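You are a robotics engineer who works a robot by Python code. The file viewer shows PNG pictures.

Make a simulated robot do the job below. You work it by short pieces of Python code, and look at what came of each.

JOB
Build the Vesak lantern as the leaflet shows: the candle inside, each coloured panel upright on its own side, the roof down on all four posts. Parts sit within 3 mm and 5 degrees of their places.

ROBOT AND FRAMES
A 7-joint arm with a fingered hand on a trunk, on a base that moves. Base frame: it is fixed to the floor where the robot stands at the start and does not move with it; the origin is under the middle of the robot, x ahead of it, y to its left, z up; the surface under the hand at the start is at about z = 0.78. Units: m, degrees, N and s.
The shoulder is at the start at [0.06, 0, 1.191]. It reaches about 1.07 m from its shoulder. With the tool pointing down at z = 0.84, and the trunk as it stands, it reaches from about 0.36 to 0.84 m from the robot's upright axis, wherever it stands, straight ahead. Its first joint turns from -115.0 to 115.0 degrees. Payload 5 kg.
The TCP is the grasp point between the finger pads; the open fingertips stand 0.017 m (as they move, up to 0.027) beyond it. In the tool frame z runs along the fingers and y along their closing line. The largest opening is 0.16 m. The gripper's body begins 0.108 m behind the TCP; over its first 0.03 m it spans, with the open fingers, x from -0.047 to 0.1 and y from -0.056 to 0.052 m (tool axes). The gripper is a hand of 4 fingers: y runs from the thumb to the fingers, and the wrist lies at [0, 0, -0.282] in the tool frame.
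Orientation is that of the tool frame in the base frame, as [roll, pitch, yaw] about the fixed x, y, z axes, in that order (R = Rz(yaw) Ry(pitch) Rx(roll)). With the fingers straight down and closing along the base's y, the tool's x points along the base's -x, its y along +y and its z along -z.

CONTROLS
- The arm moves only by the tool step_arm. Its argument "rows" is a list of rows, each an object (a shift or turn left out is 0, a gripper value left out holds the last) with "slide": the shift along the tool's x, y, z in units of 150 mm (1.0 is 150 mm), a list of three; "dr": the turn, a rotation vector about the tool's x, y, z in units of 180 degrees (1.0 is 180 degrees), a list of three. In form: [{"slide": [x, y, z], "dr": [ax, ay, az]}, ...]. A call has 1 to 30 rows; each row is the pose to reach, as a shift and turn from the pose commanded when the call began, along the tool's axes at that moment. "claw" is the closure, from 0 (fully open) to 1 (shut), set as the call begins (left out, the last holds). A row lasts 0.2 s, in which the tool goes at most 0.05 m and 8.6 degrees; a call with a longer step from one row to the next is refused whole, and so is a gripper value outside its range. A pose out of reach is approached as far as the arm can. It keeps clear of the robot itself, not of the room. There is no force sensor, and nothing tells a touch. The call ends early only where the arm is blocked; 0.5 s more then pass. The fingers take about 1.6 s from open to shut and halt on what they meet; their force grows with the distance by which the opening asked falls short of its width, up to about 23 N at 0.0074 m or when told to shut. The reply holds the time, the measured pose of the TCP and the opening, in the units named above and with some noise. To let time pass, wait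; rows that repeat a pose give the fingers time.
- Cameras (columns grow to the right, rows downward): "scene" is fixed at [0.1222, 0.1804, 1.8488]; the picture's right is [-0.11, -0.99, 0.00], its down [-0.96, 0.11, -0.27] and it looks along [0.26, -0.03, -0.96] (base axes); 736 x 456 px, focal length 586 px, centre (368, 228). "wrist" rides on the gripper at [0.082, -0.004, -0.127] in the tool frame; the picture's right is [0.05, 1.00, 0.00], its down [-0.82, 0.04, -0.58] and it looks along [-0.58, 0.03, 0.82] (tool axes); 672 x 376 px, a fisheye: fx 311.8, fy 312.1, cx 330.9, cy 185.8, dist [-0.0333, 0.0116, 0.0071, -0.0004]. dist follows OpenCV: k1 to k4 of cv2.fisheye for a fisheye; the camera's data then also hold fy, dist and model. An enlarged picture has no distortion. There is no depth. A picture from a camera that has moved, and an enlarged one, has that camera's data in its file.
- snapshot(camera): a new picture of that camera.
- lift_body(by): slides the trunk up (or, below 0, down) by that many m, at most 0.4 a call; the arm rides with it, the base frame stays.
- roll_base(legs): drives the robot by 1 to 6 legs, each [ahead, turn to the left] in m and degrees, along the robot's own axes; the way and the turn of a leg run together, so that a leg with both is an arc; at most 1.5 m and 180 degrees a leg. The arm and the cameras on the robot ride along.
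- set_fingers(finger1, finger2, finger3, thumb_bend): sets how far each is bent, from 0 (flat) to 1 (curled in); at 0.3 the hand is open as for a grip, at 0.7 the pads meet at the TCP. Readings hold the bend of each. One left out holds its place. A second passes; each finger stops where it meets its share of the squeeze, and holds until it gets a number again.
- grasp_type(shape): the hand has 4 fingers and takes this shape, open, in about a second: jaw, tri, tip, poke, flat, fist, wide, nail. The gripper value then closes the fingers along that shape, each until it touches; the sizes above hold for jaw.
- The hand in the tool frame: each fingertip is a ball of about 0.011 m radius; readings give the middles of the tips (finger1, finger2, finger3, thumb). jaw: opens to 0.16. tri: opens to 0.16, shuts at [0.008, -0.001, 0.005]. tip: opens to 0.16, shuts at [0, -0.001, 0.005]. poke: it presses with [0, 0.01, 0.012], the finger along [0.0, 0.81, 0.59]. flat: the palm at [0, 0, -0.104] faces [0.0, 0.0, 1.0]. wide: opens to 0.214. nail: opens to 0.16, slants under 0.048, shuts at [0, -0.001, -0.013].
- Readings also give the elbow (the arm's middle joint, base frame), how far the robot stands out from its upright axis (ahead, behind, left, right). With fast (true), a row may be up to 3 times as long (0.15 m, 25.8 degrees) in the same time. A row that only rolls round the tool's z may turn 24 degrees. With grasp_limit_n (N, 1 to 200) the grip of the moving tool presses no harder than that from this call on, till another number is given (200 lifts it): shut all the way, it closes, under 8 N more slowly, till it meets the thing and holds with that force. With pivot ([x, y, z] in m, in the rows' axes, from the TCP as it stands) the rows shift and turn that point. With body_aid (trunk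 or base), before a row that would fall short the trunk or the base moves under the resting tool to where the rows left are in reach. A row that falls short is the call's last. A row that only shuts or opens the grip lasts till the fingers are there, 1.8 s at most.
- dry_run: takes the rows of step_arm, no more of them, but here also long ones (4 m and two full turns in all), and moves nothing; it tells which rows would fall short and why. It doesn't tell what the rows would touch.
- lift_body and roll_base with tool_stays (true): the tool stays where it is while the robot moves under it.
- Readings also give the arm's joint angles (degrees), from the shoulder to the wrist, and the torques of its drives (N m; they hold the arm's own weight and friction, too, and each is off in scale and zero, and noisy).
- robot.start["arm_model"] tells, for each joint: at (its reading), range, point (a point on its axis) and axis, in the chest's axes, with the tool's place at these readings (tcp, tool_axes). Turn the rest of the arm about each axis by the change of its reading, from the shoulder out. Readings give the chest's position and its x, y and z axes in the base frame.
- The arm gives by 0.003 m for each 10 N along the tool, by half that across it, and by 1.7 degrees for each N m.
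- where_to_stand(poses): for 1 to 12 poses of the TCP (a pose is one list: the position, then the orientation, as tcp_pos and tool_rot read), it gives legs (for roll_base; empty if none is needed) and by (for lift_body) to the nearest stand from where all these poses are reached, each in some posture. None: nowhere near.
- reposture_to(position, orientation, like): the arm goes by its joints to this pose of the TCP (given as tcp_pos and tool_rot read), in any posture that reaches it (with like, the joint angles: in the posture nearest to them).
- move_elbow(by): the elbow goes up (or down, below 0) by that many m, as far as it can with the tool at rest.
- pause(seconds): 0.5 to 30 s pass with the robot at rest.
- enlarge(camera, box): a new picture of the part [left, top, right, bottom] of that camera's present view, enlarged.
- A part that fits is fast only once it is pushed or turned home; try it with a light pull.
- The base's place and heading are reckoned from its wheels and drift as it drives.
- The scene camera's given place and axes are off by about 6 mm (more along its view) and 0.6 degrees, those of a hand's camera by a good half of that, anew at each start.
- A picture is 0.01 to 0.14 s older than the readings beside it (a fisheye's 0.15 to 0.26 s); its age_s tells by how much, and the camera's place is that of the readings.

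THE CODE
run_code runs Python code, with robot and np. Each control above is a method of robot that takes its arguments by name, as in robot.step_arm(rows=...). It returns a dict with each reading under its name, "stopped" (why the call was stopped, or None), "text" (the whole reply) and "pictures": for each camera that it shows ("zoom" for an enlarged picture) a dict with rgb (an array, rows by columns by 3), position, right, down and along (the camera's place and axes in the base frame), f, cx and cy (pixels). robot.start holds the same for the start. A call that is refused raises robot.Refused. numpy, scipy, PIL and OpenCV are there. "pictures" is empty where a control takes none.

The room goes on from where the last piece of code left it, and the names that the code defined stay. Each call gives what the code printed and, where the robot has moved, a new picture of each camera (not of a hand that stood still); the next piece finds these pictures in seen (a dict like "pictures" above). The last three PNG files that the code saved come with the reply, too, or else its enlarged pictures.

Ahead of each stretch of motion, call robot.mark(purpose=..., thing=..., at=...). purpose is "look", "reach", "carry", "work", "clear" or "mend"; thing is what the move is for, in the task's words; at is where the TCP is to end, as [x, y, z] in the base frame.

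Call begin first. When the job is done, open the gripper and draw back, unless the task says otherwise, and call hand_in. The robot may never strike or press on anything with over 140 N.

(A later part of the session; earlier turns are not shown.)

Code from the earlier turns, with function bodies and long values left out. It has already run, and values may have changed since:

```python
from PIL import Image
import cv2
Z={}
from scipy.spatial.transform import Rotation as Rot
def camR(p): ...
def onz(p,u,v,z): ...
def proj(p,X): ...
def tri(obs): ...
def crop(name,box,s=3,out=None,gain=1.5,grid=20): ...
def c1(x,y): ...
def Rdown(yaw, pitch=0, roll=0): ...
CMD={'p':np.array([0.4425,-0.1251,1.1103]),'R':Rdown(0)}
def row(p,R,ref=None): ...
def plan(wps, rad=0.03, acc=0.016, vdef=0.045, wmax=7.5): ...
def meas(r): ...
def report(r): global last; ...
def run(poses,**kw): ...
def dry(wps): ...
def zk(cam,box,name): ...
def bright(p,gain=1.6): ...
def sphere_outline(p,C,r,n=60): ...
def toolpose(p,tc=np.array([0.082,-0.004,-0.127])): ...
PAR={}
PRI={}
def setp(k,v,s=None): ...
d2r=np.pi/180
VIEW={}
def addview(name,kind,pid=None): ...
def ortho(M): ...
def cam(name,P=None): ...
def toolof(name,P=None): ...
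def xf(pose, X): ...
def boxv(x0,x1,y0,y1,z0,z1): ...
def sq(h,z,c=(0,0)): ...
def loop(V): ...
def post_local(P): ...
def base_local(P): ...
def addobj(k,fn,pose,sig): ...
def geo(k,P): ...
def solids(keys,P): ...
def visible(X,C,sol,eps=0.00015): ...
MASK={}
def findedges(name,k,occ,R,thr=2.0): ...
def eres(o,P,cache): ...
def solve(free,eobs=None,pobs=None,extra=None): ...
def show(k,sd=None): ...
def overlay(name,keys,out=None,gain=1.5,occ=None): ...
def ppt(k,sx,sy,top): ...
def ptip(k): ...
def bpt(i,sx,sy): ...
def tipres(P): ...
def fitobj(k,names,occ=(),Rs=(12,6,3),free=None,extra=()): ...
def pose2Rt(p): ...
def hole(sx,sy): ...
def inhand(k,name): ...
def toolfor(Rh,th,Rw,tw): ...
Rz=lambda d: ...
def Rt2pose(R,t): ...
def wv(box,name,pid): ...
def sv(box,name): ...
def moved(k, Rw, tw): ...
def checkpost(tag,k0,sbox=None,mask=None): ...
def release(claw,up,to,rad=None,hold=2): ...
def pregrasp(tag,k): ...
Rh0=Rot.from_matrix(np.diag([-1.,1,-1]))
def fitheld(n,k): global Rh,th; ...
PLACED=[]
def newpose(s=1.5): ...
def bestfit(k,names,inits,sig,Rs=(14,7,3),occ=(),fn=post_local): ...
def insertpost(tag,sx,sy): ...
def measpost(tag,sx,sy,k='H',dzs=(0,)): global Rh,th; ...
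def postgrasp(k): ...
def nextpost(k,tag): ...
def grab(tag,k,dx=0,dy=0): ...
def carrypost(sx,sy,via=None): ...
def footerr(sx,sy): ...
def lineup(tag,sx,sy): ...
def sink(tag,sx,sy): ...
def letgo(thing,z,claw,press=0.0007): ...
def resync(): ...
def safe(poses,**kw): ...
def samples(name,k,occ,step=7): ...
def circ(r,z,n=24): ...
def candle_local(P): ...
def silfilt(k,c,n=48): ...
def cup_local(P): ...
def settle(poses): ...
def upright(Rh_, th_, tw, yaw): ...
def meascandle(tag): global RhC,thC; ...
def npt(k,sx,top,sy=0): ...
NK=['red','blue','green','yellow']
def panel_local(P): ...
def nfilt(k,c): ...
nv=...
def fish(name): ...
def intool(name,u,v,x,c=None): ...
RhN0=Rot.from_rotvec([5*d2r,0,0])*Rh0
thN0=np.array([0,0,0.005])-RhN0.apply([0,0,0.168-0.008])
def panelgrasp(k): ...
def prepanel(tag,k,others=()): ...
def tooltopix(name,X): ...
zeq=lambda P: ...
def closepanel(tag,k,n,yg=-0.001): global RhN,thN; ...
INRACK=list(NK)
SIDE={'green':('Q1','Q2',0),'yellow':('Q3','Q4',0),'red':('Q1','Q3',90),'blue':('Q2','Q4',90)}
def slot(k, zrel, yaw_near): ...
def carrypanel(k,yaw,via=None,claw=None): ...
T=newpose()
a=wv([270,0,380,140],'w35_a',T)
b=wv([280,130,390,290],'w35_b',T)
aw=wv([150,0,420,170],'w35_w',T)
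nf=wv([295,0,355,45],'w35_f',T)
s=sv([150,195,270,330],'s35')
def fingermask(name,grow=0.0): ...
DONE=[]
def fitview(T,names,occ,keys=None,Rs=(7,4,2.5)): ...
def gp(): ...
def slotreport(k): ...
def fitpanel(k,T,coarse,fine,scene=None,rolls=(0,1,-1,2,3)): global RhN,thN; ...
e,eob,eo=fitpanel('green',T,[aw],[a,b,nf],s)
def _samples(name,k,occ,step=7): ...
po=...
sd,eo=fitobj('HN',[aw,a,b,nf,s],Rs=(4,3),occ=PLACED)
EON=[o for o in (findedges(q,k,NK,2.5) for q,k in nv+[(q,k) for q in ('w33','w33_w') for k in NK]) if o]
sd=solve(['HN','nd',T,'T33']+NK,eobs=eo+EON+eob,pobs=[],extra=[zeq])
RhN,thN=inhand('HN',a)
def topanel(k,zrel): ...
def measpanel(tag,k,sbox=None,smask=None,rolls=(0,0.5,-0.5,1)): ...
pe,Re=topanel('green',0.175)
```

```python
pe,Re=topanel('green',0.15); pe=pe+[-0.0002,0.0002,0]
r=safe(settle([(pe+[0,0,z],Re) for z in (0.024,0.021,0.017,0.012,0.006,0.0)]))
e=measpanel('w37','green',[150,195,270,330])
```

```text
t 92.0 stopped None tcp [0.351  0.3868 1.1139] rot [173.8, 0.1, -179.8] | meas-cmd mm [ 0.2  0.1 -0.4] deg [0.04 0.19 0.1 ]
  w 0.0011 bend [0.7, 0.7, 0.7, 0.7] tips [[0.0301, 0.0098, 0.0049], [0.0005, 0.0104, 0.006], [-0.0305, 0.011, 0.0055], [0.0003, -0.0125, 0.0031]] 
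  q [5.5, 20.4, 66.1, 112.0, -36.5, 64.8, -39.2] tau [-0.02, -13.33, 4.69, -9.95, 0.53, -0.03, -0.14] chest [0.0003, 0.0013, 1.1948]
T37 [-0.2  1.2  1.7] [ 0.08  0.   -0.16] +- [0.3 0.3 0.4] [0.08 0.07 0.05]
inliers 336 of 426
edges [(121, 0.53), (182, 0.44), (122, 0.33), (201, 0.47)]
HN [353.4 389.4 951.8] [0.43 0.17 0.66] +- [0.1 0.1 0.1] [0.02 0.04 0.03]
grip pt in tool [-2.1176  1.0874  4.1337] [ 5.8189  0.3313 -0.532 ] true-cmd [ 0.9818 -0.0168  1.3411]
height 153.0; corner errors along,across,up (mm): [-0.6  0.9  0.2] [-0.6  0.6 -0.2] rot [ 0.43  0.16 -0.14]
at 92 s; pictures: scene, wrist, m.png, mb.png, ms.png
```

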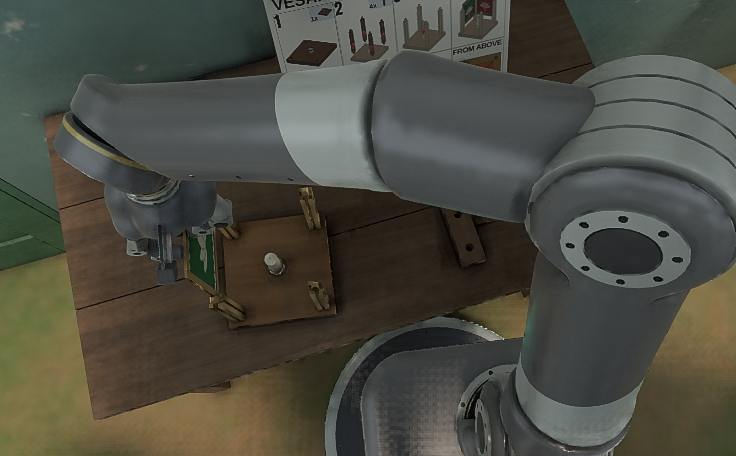

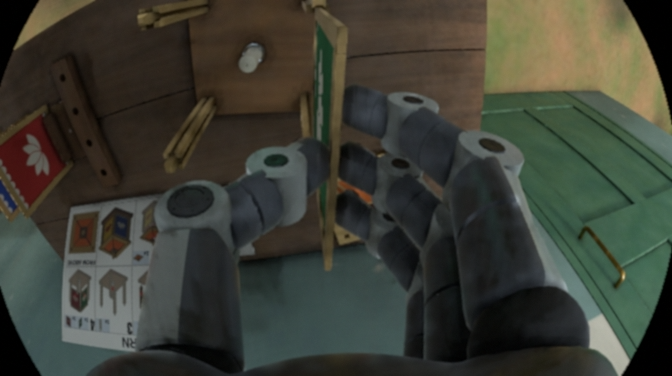

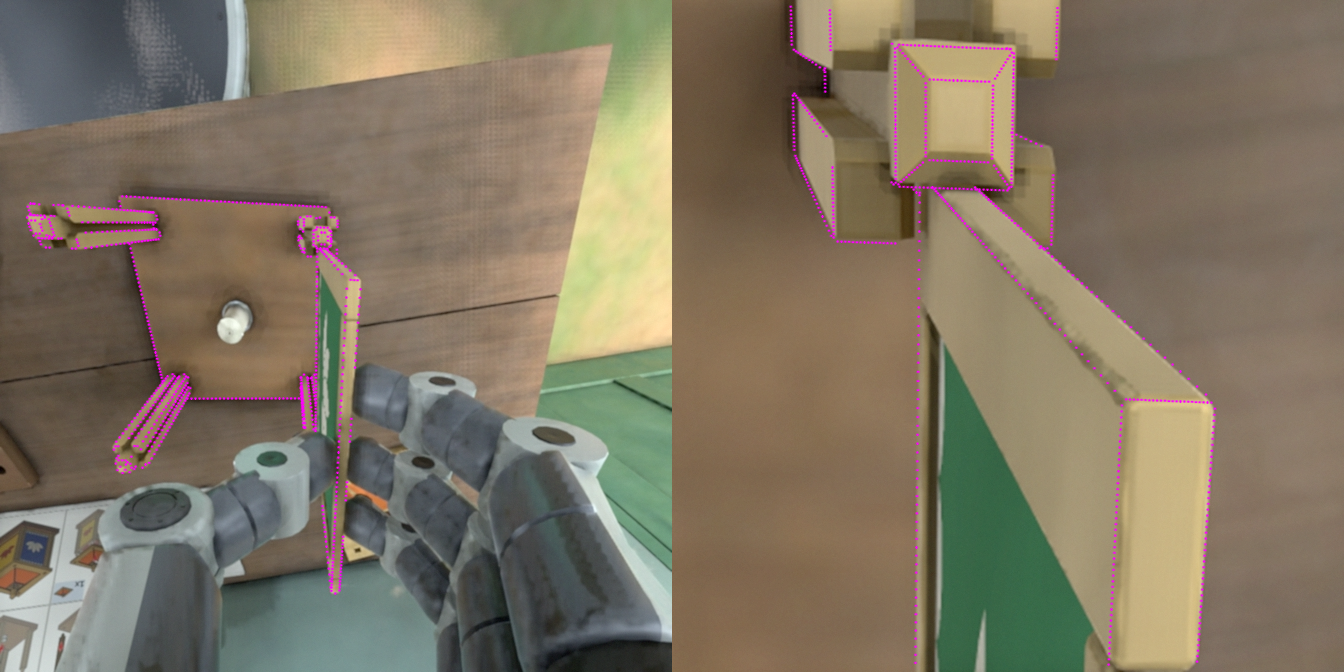

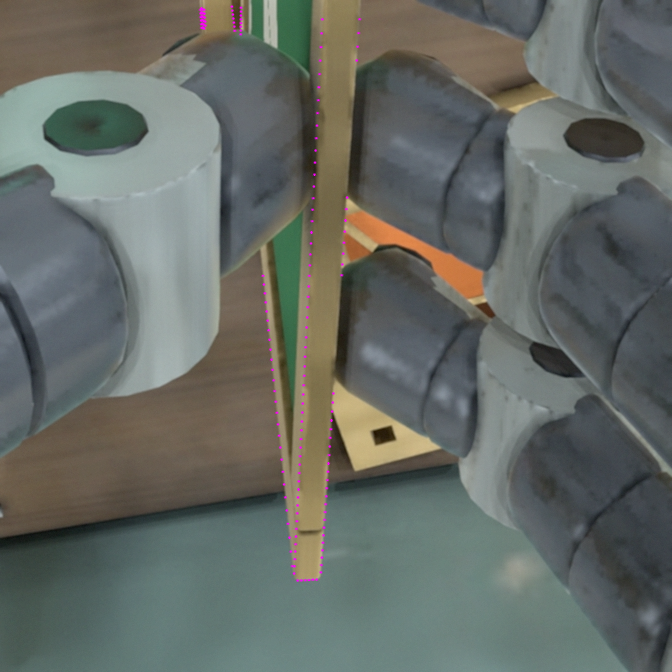

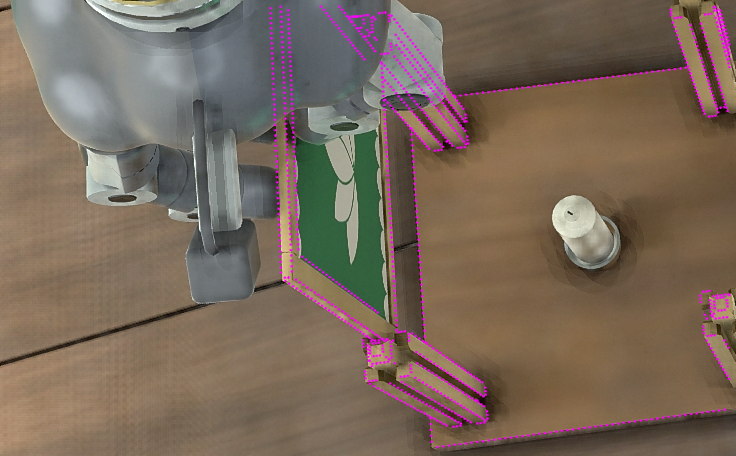

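```python
pe=CMD['p']+[0.0005,0.0003,-0.1475]
r=safe(settle(plan([(pe,CMD['R'],0.016)],acc=0.005)))
e=measpanel('w38','green',[170,195,290,330])
```

```text
t 94.9 stopped None tcp [0.3519 0.3881 0.9648] rot [173.8, 0.1, -179.8] | meas-cmd mm [ 0.6  1.1 -2. ] deg [0.04 0.19 0.1 ]
  w 0.0011 bend [0.7, 0.7, 0.7, 0.7] tips [[0.0301, 0.0098, 0.0049], [0.0005, 0.0104, 0.006], [-0.0305, 0.011, 0.0055], [0.0003, -0.0125, 0.0031]] 
  q [-8.1, 33.7, 50.9, 119.0, -48.2, 44.9, -20.3] tau [-0.34, -18.73, 6.42, -7.04, 0.38, -0.08, -0.12] chest [0.0001, 0.0013, 1.1944]
T38 [-1.2  0.2 -0.5] [-0.1  -0.1  -0.01] +- [0.1 0.1 0.2] [0.05 0.05 0.03]
inliers 281 of 362
edges [(95, 0.47), (137, 0.38), (115, 0.4), (105, 0.33)]
HN [354.4 389.1 800.7] [0.24 0.09 0.79] +- [1.3 0.1 0.6] [0.03 0.4  0.06]
grip pt in tool [-1.7127  1.024   3.8672] [ 5.8948  0.4113 -0.5439] true-cmd [ 1.5993 -0.0203 -2.5217]
height 1.9; corner errors along,across,up (mm): [0.3 0.9 0.1] [ 0.3  0.9 -0.1] rot [0.24 0.08 0.  ]
at 95 s; pictures: scene, wrist, m.png, mb.png, ms.png
```

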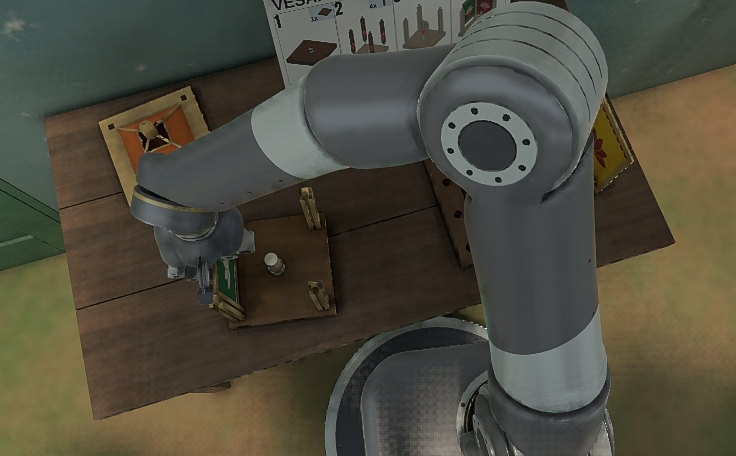

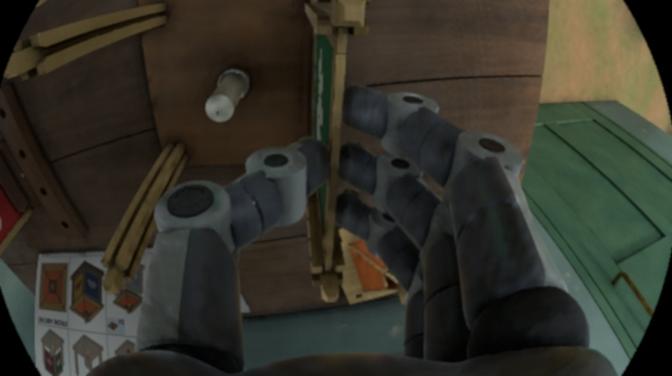

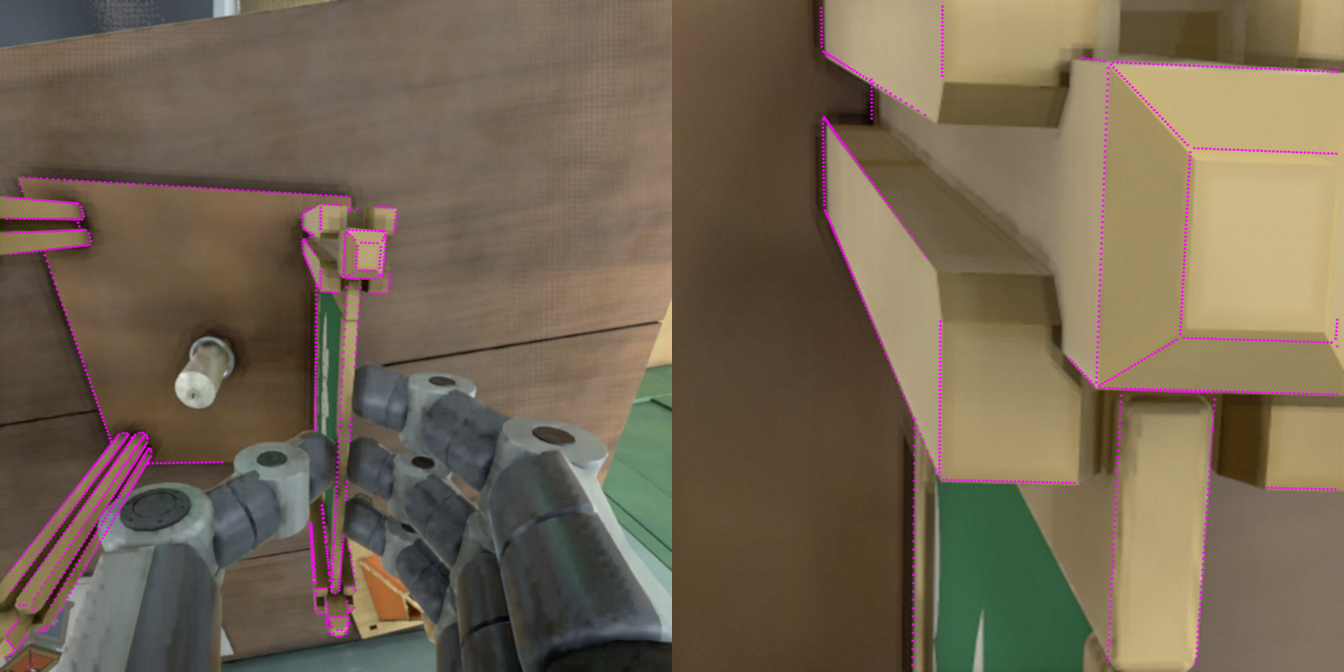

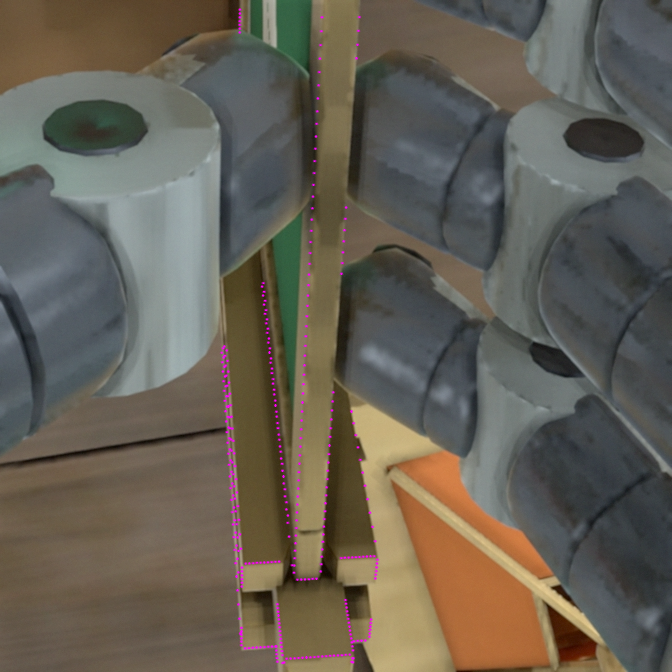

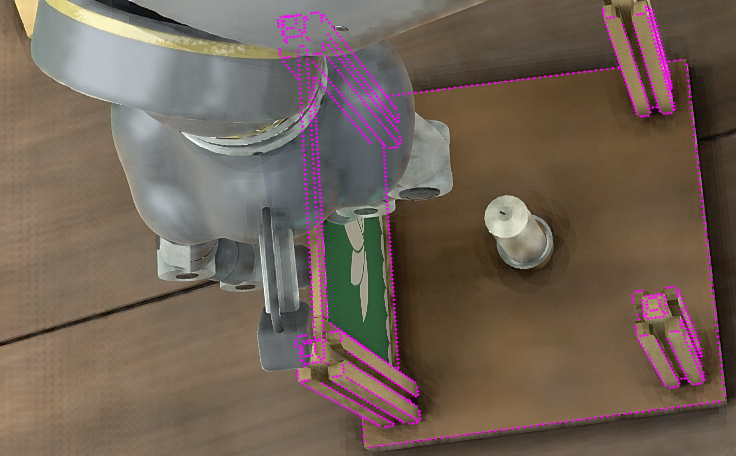

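```python
def setdown(k,dz):
    r=run([(CMD['p']+[0,0,-dz],CMD['R'])])
    Rw,tw=slot(k,0.0,PAR['HN'][5]/d2r); addobj('D'+k,panel_local,Rt2pose(Rw,tw),[.001,.001,.002,.01,.01,.01]); DONE.append('D'+k); INRACK.remove(k)
    letgo(k+' panel',1.025,0.85,press=0.0)
def reachpanel(k,tag):
    p,Rg=toolfor(RhN0,thN0,*pose2Rt(PAR[k])); g=p-np.array([0.0025,-0.001,-0.002])
    robot.mark(purpose='reach',thing=k+' panel',at=[float(x) for x in g])
    r=safe(settle(plan([(np.r_[g[:2],1.04],Rg),(g,Rg,0.025)],rad=0.04,acc=0.012)),claw=0.85)
    T=newpose(); n=wv([250,0,410,300],tag,T); nw=wv([100,0,560,330],tag+'_w',T); fingermask(n); fingermask(nw)
    fitview(T,[n,nw],INRACK,keys=INRACK,Rs=(9,5,2.5))
    Rn,tn=inhand(k,n); print('grip pt in tool',(tn+Rn.apply(gp()))*1000,np.degrees((Rn*Rh0).as_rotvec()),'true-cmd',(toolof(n)[0]-CMD['p'])*1000)
    overlay(n,INRACK); return n
RhN0=Rot.from_rotvec([5.7*d2r,0,0])*Rh0; thN0=np.array([0,-0.0003,0.005])-RhN0.apply(gp())
setdown('green',0.002)
n=reachpanel('red','w39')
s=sv([170,170,350,340],'s39'); overlay(s,['B']+PLACED+DONE)
```

```text
t 95.6 stopped None tcp [0.3516 0.3867 0.9637] rot [173.8, 0.2, -179.8] | meas-cmd mm [ 0.3 -0.3 -1.1] deg [0.04 0.09 0.1 ]
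  w 0.0015 bend [0.7, 0.7, 0.7, 0.7] tips [[0.0301, 0.0098, 0.0049], [0.0005, 0.0104, 0.006], [-0.0305, 0.011, 0.0055], [0.0003, -0.0125, 0.0031]] 
  q [-8.2, 33.7, 50.8, 119.2, -48.3, 44.6, -20.0] tau [-0.21, -17.65, 5.39, -6.61, 0.34, 0.04, -0.14] chest [-0.0001, 0.0011, 1.1944]
t 98.1 stopped None tcp [0.3514 0.3872 1.0241] rot [173.7, 0.2, -179.8] | meas-cmd mm [ 0.1  0.2 -0.9] deg [0.14 0.09 0.1 ]
  w 0.024 bend [0.64, 0.64, 0.65, 0.64] tips [[0.0304, 0.0229, 0.0057], [0.0002, 0.0221, 0.0056], [-0.0298, 0.0231, 0.0061], [0.0005, -0.0254, 0.0047]] 
  q [-2.8, 27.9, 57.3, 117.3, -42.6, 52.2, -27.9] tau [-0.6, -15.25, 5.05, -8.53, 0.3, 0.08, -0.18] chest [0.0, 0.0013, 1.1944]
t 102.1 stopped None tcp [ 0.4683 -0.1073  0.9515] rot [172.5, -0.1, -169.5] | meas-cmd mm [ 1.6  1.7 -0.7] deg [0.11 0.15 0.27]
  w 0.0241 bend [0.64, 0.64, 0.65, 0.64] tips [[0.0304, 0.0229, 0.0057], [0.0002, 0.0221, 0.0056], [-0.0298, 0.0231, 0.0061], [0.0005, -0.0254, 0.0047]] 
  q [68.8, 38.2, 58.9, 123.3, -51.0, 52.3, -100.3] tau [-0.23, -17.1, 7.15, -5.51, 0.66, 0.25, -0.16] chest [-0.0005, -0.0006, 1.1936]
T39 [ 0.2 -0.1 -0.8] [ 0.05  0.08 -0.03] +- [0.1 0.1 0.2] [0.08 0.06 0.05]
grip pt in tool [-1.0672 -1.6637  4.6068] [ 5.9083 -0.1914  0.1678] true-cmd [ 1.2157  0.1727 -2.2087]
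at 102 s; pictures: scene, wrist, w39_o.png, s39_o.png
```

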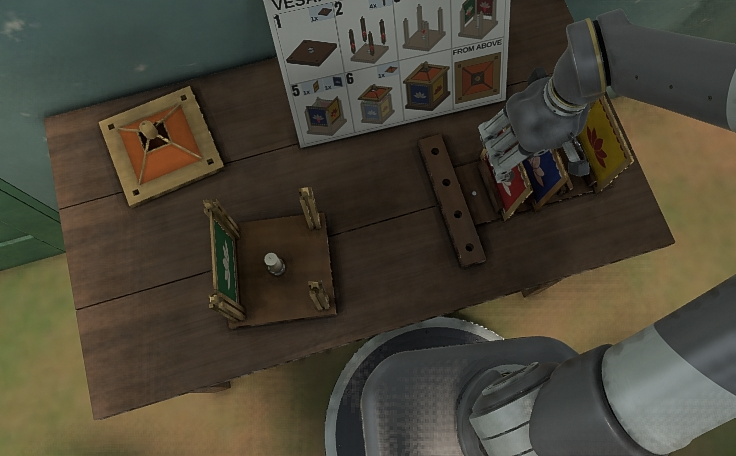

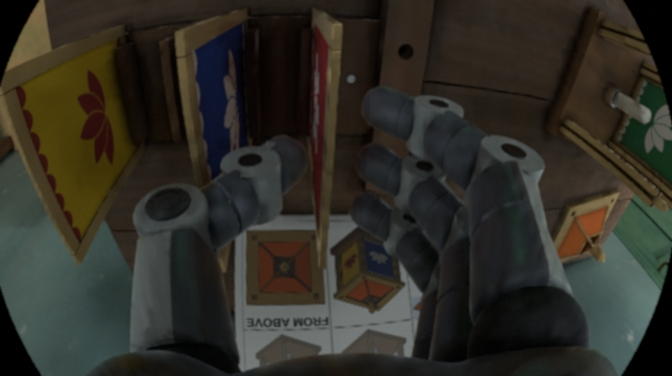

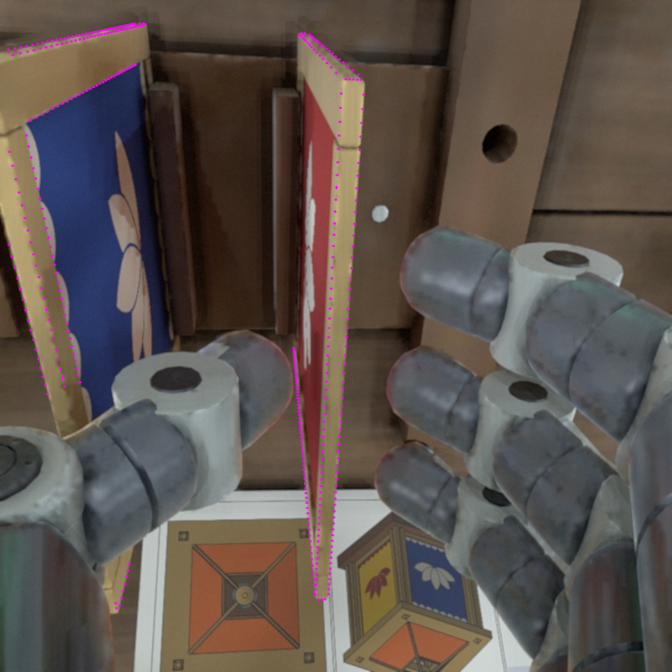

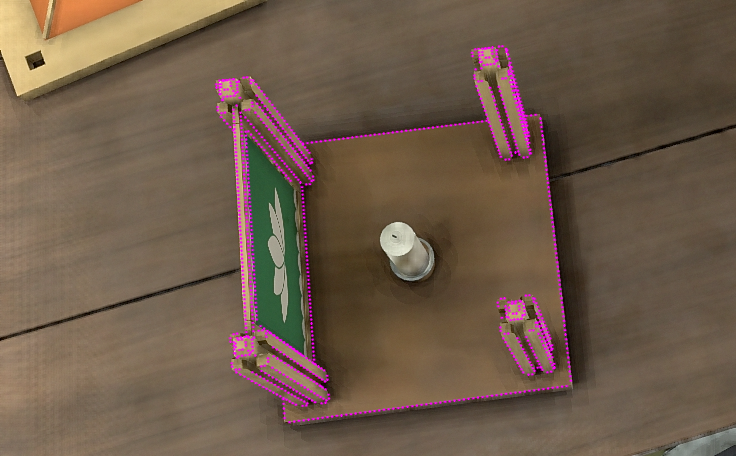

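```python
def closepanel(tag,k,n):
    global RhN,thN
    Rn,tn=inhand(k,n); T0_=VIEW[n][1]
    r=run([(CMD['p'],CMD['R'])],claw=1.0,grasp_limit_n=15)
    T=newpose(); a=wv([250,0,410,300],tag,T); aw=wv([100,0,560,330],tag+'_w',T); nf=wv([295,0,355,45],tag+'_f',T)
    for q in (a,aw,nf): fingermask(q)
    t,R=toolof(a)
    def hp(yg,yb):
        g=tn+Rn.apply(gp()); A=Rot.from_rotvec([np.arctan2(yg-g[1]-yb,0.16),0,0]); return Rt2pose(R*A*Rn,t+R.apply(tn+[0,yb,0]))
    sd,eo=bestfit('HN',[a,nf],[hp(yg,yb) for yg in (-0.001,0,0.001) for yb in (0,0.001)],[.002,.003,.002,.06,.01,.03],Rs=(10,5,3),fn=panel_local); show('HN',sd); show(k)
    RhN,thN=inhand('HN',a); print('grip pt in tool',(thN+RhN.apply(gp()))*1000,np.degrees((RhN*Rh0).as_rotvec()))
    overlay(a,['HN'])
closepanel('w40','red',n)
OFF=np.array([0.001,0.0,-0.0018])
Rw,tw=slot('red',0.195,91); p1,R1=toolfor(RhN,thN,Rw,tw)
dry([(CMD['p']+[0,0,0.24],CMD['R']),(p1+[0,0,0.035],R1),(p1,R1),(p1-[0,0,0.195],R1)])
```

```text
t 103.6 stopped None tcp [ 0.4683 -0.1073  0.9517] rot [172.6, 0.0, -169.5] | meas-cmd mm [ 1.6  1.7 -0.5] deg [0.03 0.04 0.27]
  w 0.0012 bend [0.7, 0.7, 0.7, 0.7] tips [[0.0293, 0.0108, 0.007], [0.0, 0.01, 0.0069], [-0.0305, 0.0109, 0.0066], [0.0006, -0.0127, 0.004]] 
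  q [68.8, 38.2, 58.9, 123.3, -51.0, 52.2, -100.4] tau [-0.6, -16.2, 6.84, -5.94, 0.58, 0.28, -0.09] chest [-0.0005, -0.0005, 1.1936]
inliers 229 of 332
HN [ 468.3 -104.4  786.1] [ 1.35  0.22 10.17] +- [0.1 0.1 0.4] [0.03 0.02 0.07]
red [ 468.4 -105.1  785.4] [ 1.64  0.26 10.23] 
grip pt in tool [-1.1608 -0.3739  5.1527] [ 6.109  -0.0988  0.2804]
every row is in reach
fingertips at the last pose, as now bent (base frame): [[0.42, 0.284, 0.958], [0.421, 0.314, 0.957], [0.419, 0.344, 0.958], [0.444, 0.315, 0.957]]
at 104 s; pictures: scene, wrist, w40_o.png
```

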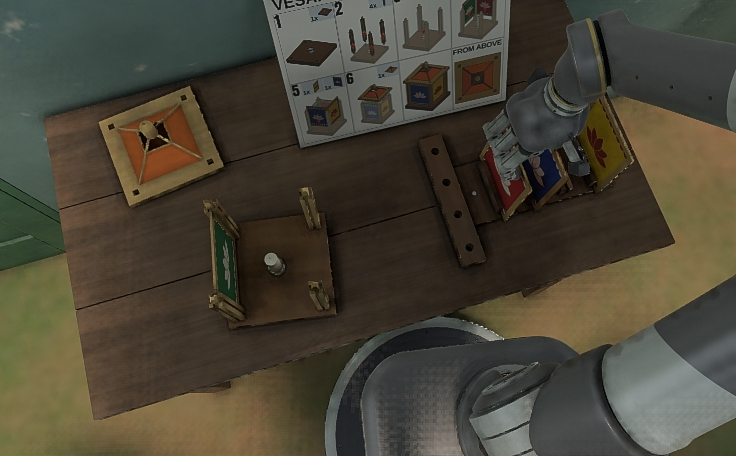

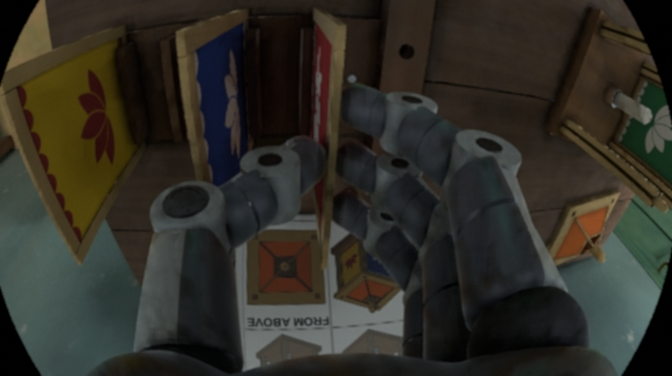

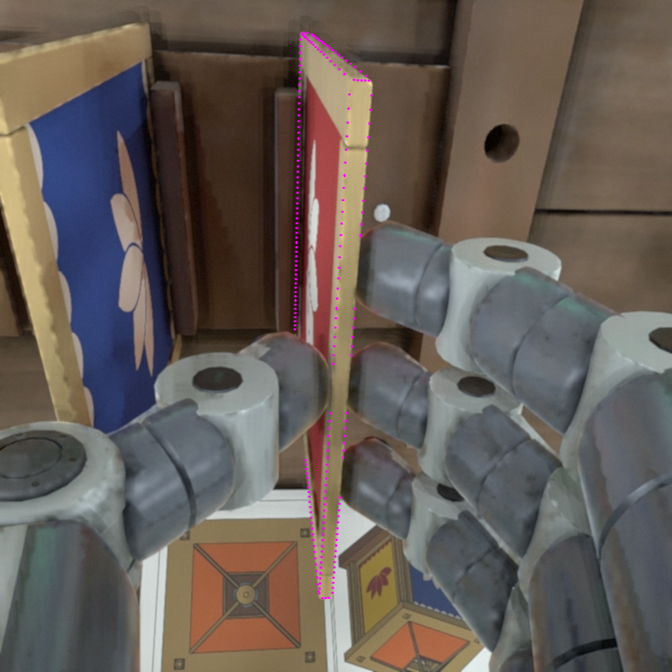

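```python
r=carrypanel('red',91)
def fitpanel(k,T,coarse,fine,scene=None,rolls=(0,1,-1,2,3),dys=(0,)):
    global RhN,thN
    def hp(d=0,dy=0):
        t,R=toolof(coarse[0]); A=Rot.from_rotvec([d*d2r,0,0]); g=thN+RhN.apply(gp()); return Rt2pose(R*A*RhN,t+R.apply(g+[0,dy,0]+A.apply(thN-g)))
    sig=[.004,.004,.002,.04,.04,.03]
    addobj('HN',panel_local,hp(),sig); eob=fitview(T,coarse,['HN','B']+PLACED+DONE)
    sd,eo=bestfit('HN',coarse+fine,[hp(d,dy) for d in rolls for dy in dys],sig,Rs=(16,8,4),fn=panel_local,occ=PLACED)
    sd,eo=fitobj('HN',coarse+fine+([scene] if scene else []),Rs=(4,2.5),occ=PLACED); show('HN',sd)
    RhN,thN=inhand('HN',coarse[0]); print('grip pt in tool',(thN+RhN.apply(gp()))*1000,np.degrees((RhN*Rh0).as_rotvec()),'true-cmd',(toolof(coarse[0])[0]-CMD['p'])*1000)
    return slotreport(k),eob,eo
def measpanel(tag,k,sbox=None,rolls=(0,0.5,-0.5),dys=(0,)):
    T=newpose(); a=wv([270,0,380,140],tag+'_a',T); b=wv([280,130,390,290],tag+'_b',T); aw=wv([130,0,530,190],tag+'_w',T); nf=wv([295,0,355,45],tag+'_f',T)
    for q in (a,b,aw,nf): fingermask(q)
    e,eob,eo=fitpanel(k,T,[aw],[a,b,nf],None,rolls=rolls,dys=dys)
    ims=[overlay(q,['HN','B']+PLACED+DONE,'') for q in (aw,nf,b)]
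    Image.fromarray(np.hstack(ims[:2])).save('m.png'); Image.fromarray(ims[2]).save('mb.png')
    if sbox: s=sv(sbox,tag+'_s'); overlay(s,['HN','B']+PLACED+DONE,'ms.png')
    return e
e=measpanel('w41','red',[185,140,345,260],rolls=(0,0.7,-0.7,1.5),dys=(0,0.001))
```

```text
24 [0.4298 0.3135 1.1606]
t 108.7 stopped None tcp [0.4301 0.3155 1.1591] rot [173.8, 0.2, -88.5] | meas-cmd mm [ 0.3  2.  -1.5] deg [0.28 0.1  0.27]
  w 0.0 bend [0.7, 0.7, 0.7, 0.7] tips [[0.0293, 0.0108, 0.007], [0.0, 0.01, 0.0069], [-0.03, 0.0097, 0.0061], [0.0006, -0.0114, 0.0034]] 
  q [17.1, 32.2, 74.7, 99.3, -53.9, 91.7, -145.3] tau [-0.04, -15.94, 7.7, -9.05, 0.65, 0.33, -0.12] chest [-0.0007, -0.0003, 1.1934]
T41 [ 0.5  0.2 -1.6] [ 0.05  0.02 -0.02] +- [0.4 0.3 0.6] [0.08 0.09 0.07]
inliers 358 of 616
edges [(115, 0.48), (186, 0.8), (106, 1.01), (157, 0.48)]
HN [430.4 316.7 993.8] [ 0.19 -0.21 91.34] +- [0.1 0.  0.1] [0.02 0.02 0.04]
grip pt in tool [-1.268   1.1395  4.2931] [ 6.3734 -0.1645  0.2012] true-cmd [ 1.642   1.4934 -2.8158]
height 195.0; corner errors along,across,up (mm): [ 2.1 -0.3 -0.2] [2.1 0.6 0.2] rot [-0.22 -0.18  0.39]
at 109 s; pictures: scene, wrist, m.png, mb.png, ms.png
```

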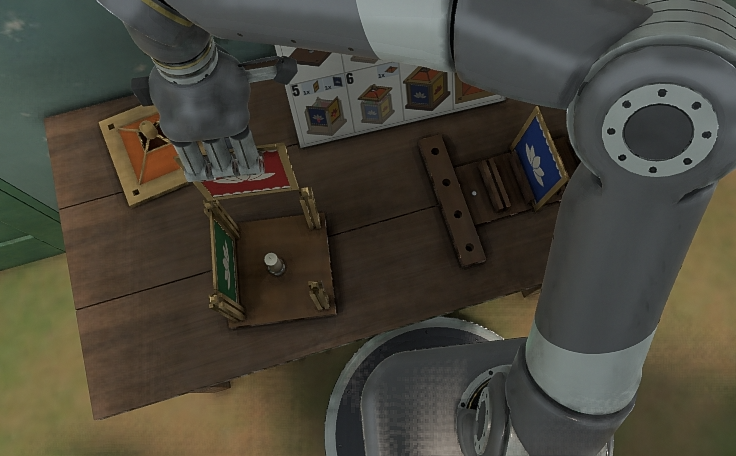

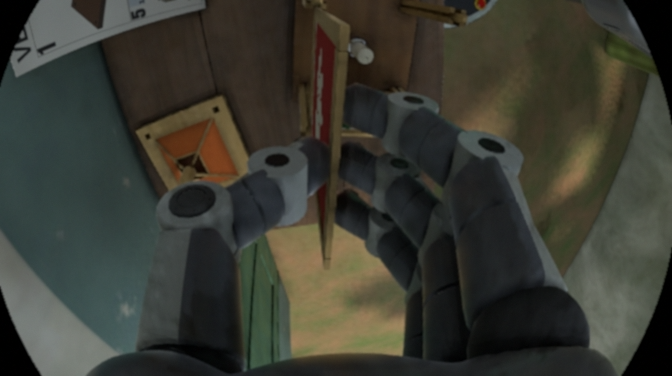

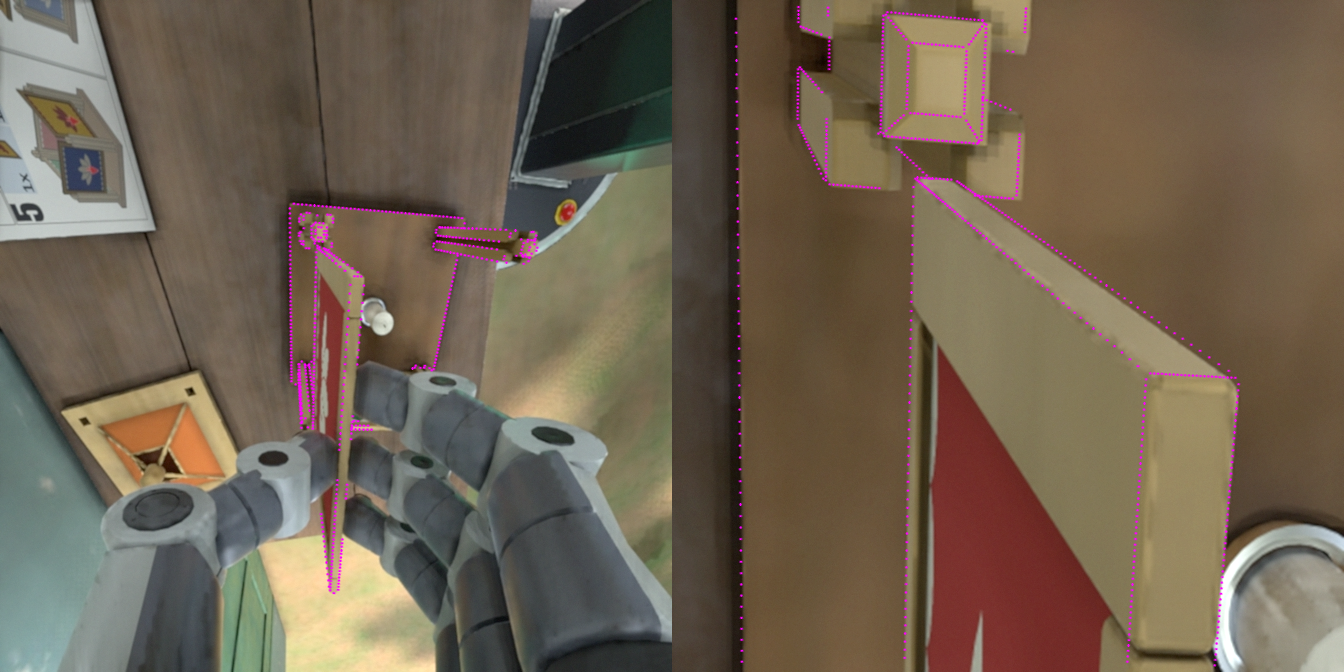

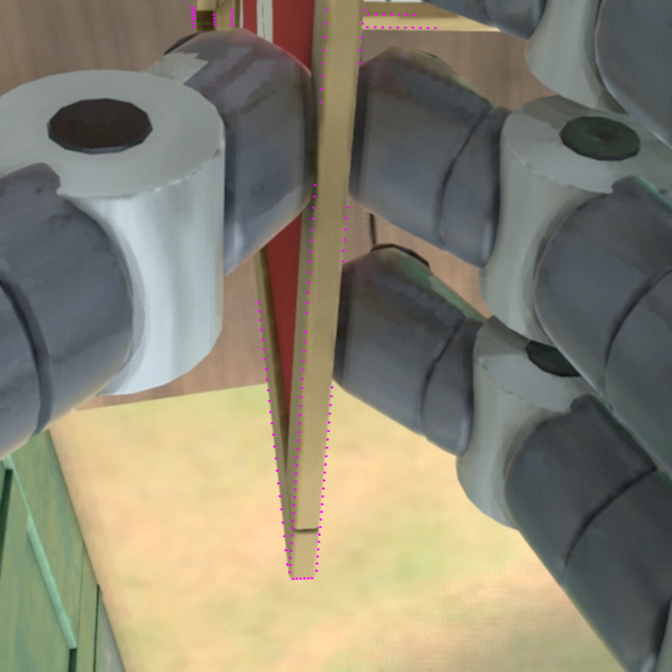

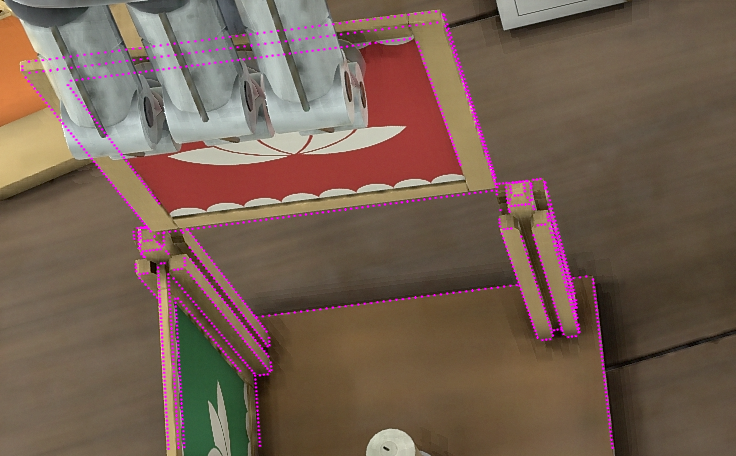

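```python
def feed(k,tag,sbox):
    pe,Re=topanel(k,0.175)
    r=safe(settle(plan([(pe+[0,0,0.017],Re,0.005),(pe,Re,0.006)],rad=0.002)))
    e=measpanel(tag+'a',k,sbox)
    if np.abs(e[:,:2]).max()>0.0022: return e
    pe,Re=topanel(k,0.15); pe=pe+0.2*np.r_[(CMD['p']-pe)[:2],0]
    r=safe(settle([(pe+[0,0,z],Re) for z in (0.024,0.021,0.017,0.012,0.006,0.0)]))
    return measpanel(tag+'b',k,sbox)
e=feed('red','w42',[185,140,345,260])
```

```text
t 109.7 stopped None tcp [0.4313 0.3124 1.1403] rot [173.8, -0.4, -89.0] | meas-cmd mm [ 0.7  0.5 -0.3] deg [-0.13 -0.13  0.16]
  w 0.0 bend [0.7, 0.7, 0.7, 0.7] tips [[0.0293, 0.0108, 0.007], [0.0, 0.01, 0.0069], [-0.03, 0.0097, 0.0061], [0.0006, -0.0114, 0.0034]] 
  q [16.2, 33.3, 73.3, 100.8, -54.3, 89.3, -143.2] tau [0.36, -16.38, 7.96, -8.88, 0.63, 0.39, -0.1] chest [-0.0005, -0.0003, 1.1934]
T42 [0.8 1.4 0.5] [ 0.01 -0.03  0.09] +- [0.4 0.3 0.5] [0.08 0.09 0.07]
inliers 363 of 619
edges [(114, 0.55), (179, 0.61), (107, 1.03), (172, 0.39)]
HN [431.7 314.3 975.7] [-0.19 -0.16 90.92] +- [0.1 0.  0.1] [0.02 0.02 0.04]
grip pt in tool [-1.2834  1.1674  4.4923] [ 6.3662 -0.338   0.2249] true-cmd [ 2.3536  1.6882 -0.6943]
height 176.9; corner errors along,across,up (mm): [-0.4 -1.1  0.2] [-0.4 -1.1 -0.2] rot [-0.15  0.2  -0.02]
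t 111.2 stopped None tcp [0.4305 0.3129 1.1133] rot [173.5, -0.1, -89.0] | meas-cmd mm [ 0.4  1.2 -0.4] deg [-0.03  0.02  0.14]
  w 0.0 bend [0.7, 0.7, 0.7, 0.7] tips [[0.0293, 0.0108, 0.007], [0.0, 0.01, 0.0069], [-0.03, 0.0097, 0.0061], [0.0006, -0.0114, 0.0034]] 
  q [15.6, 35.2, 72.1, 103.0, -54.5, 85.4, -140.6] tau [0.27, -17.15, 8.14, -8.48, 0.59, 0.36, -0.1] chest [-0.0004, -0.0001, 1.1934]
T43 [2.1 1.  0.5] [0.05 0.   0.03] +- [0.3 0.3 0.5] [0.08 0.08 0.06]
inliers 401 of 624
edges [(115, 0.59), (184, 0.51), (113, 0.76), (178, 0.44)]
HN [429.9 314.9 949.2] [ 0.19  0.12 90.81] +- [0.1 0.1 0.1] [0.04 0.02 0.04]
grip pt in tool [-1.341   1.1448  4.5088] [ 6.3849 -0.3068  0.2447] true-cmd [ 1.8366  1.4059 -0.2799]
height 150.4; corner errors along,across,up (mm): [ 0.4  0.8 -0.2] [0.4 0.5 0.2] rot [ 0.11 -0.19 -0.13]
at 111 s; pictures: scene, wrist, m.png, mb.png, ms.png
```

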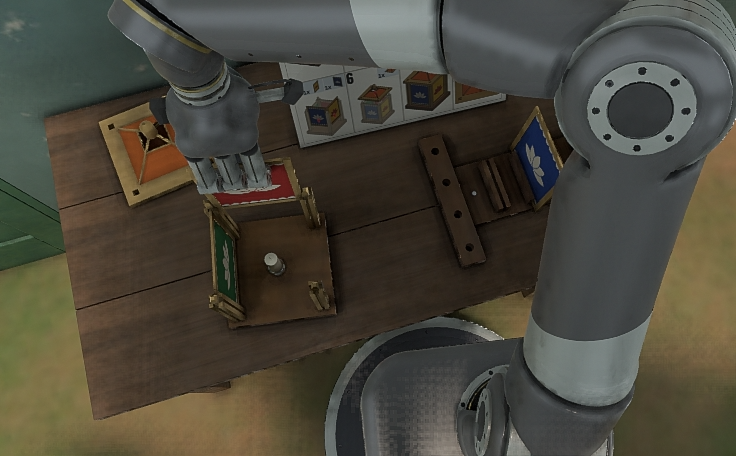

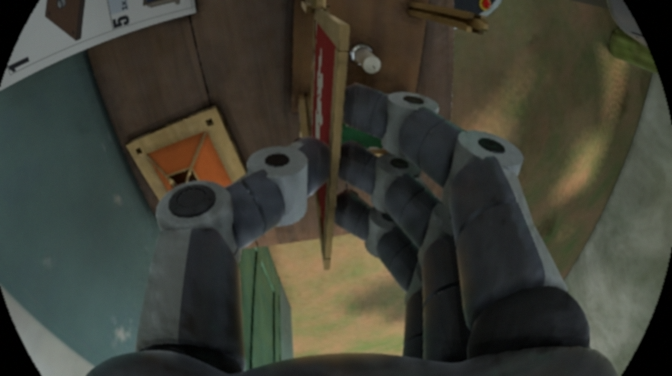

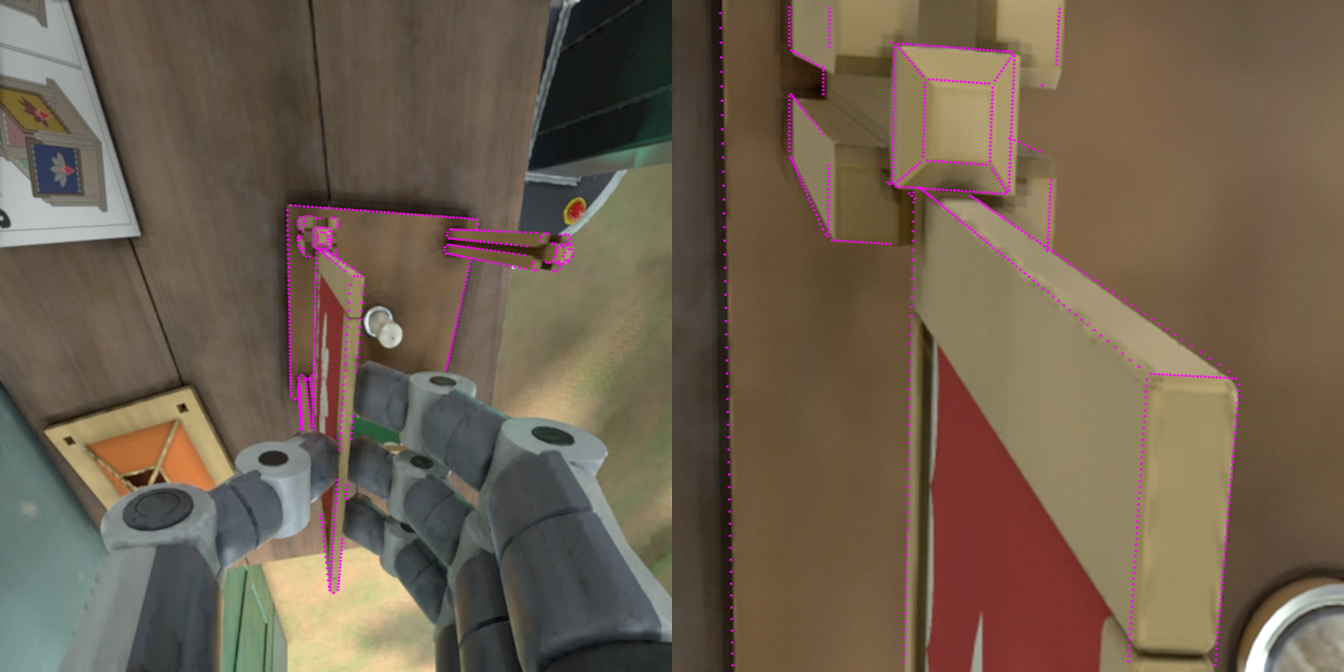

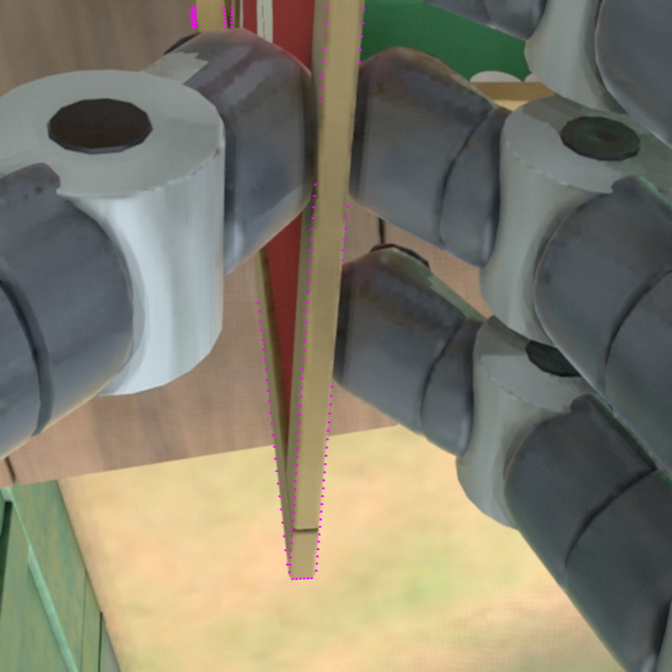

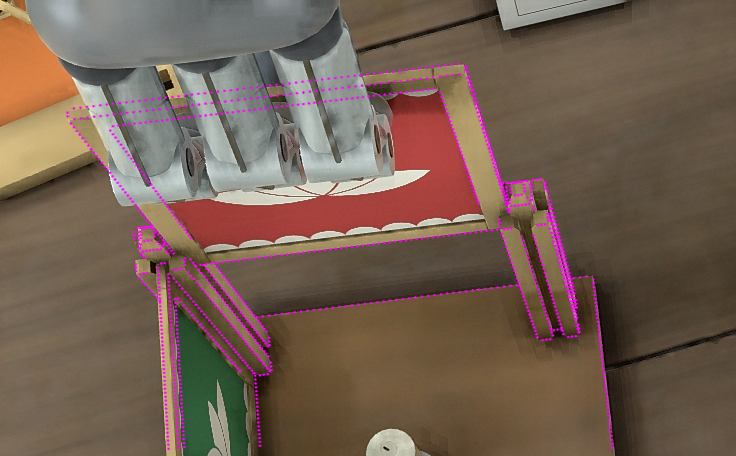

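```python
def slide(k,tag,sbox):
    R,t=pose2Rt(PAR['HN']); h=t[2]-PAR['B'][2]; top=xf(PAR['HN'],gp()); Rw,tw=slot(k,0.16,PAR['HN'][5]/d2r)
    pe=CMD['p']+np.r_[(tw-top)[:2]*0.7,-(h-0.0018)]
    r=safe(settle(plan([(pe,CMD['R'],0.016)],acc=0.005)))
    return measpanel(tag,k,sbox)
e=slide('red','w43',[185,160,345,280])
```

```text
t 114.1 stopped None tcp [0.4301 0.3129 0.965 ] rot [173.5, -0.1, -89.0] | meas-cmd mm [-0.2  1.1 -0.1] deg [-0.03  0.02  0.14]
  w 0.0 bend [0.7, 0.7, 0.7, 0.7] tips [[0.0304, 0.0101, 0.006], [0.0, 0.01, 0.0069], [-0.03, 0.0097, 0.0061], [0.0006, -0.0114, 0.0034]] 
  q [8.6, 46.7, 61.2, 109.9, -61.6, 67.6, -126.6] tau [0.05, -20.42, 8.82, -5.76, 0.55, 0.3, -0.07] chest [-0.0006, -0.0003, 1.1932]
T44 [ 2.2  0.4 -0.5] [-0.1  -0.01 -0.03] +- [0.1 0.  0.2] [0.05 0.06 0.04]
inliers 444 of 580
edges [(124, 0.46), (186, 0.51), (148, 0.48), (111, 0.47)]
HN [430.1 321.3 800.4] [ 1.79  0.23 90.51] +- [0.1 0.4 0.7] [0.11 0.03 0.04]
grip pt in tool [-3.3562  1.0841  3.7274] [ 6.3922 -1.9607  0.4026] true-cmd [ 1.9686  1.1565 -1.3606]
height 1.6; corner errors along,across,up (mm): [ 7.1  0.9 -2.2] [ 7.1 -0.1  2.2] rot [ 0.21 -1.79 -0.39]
at 114 s; pictures: scene, wrist, m.png, mb.png, ms.png
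```

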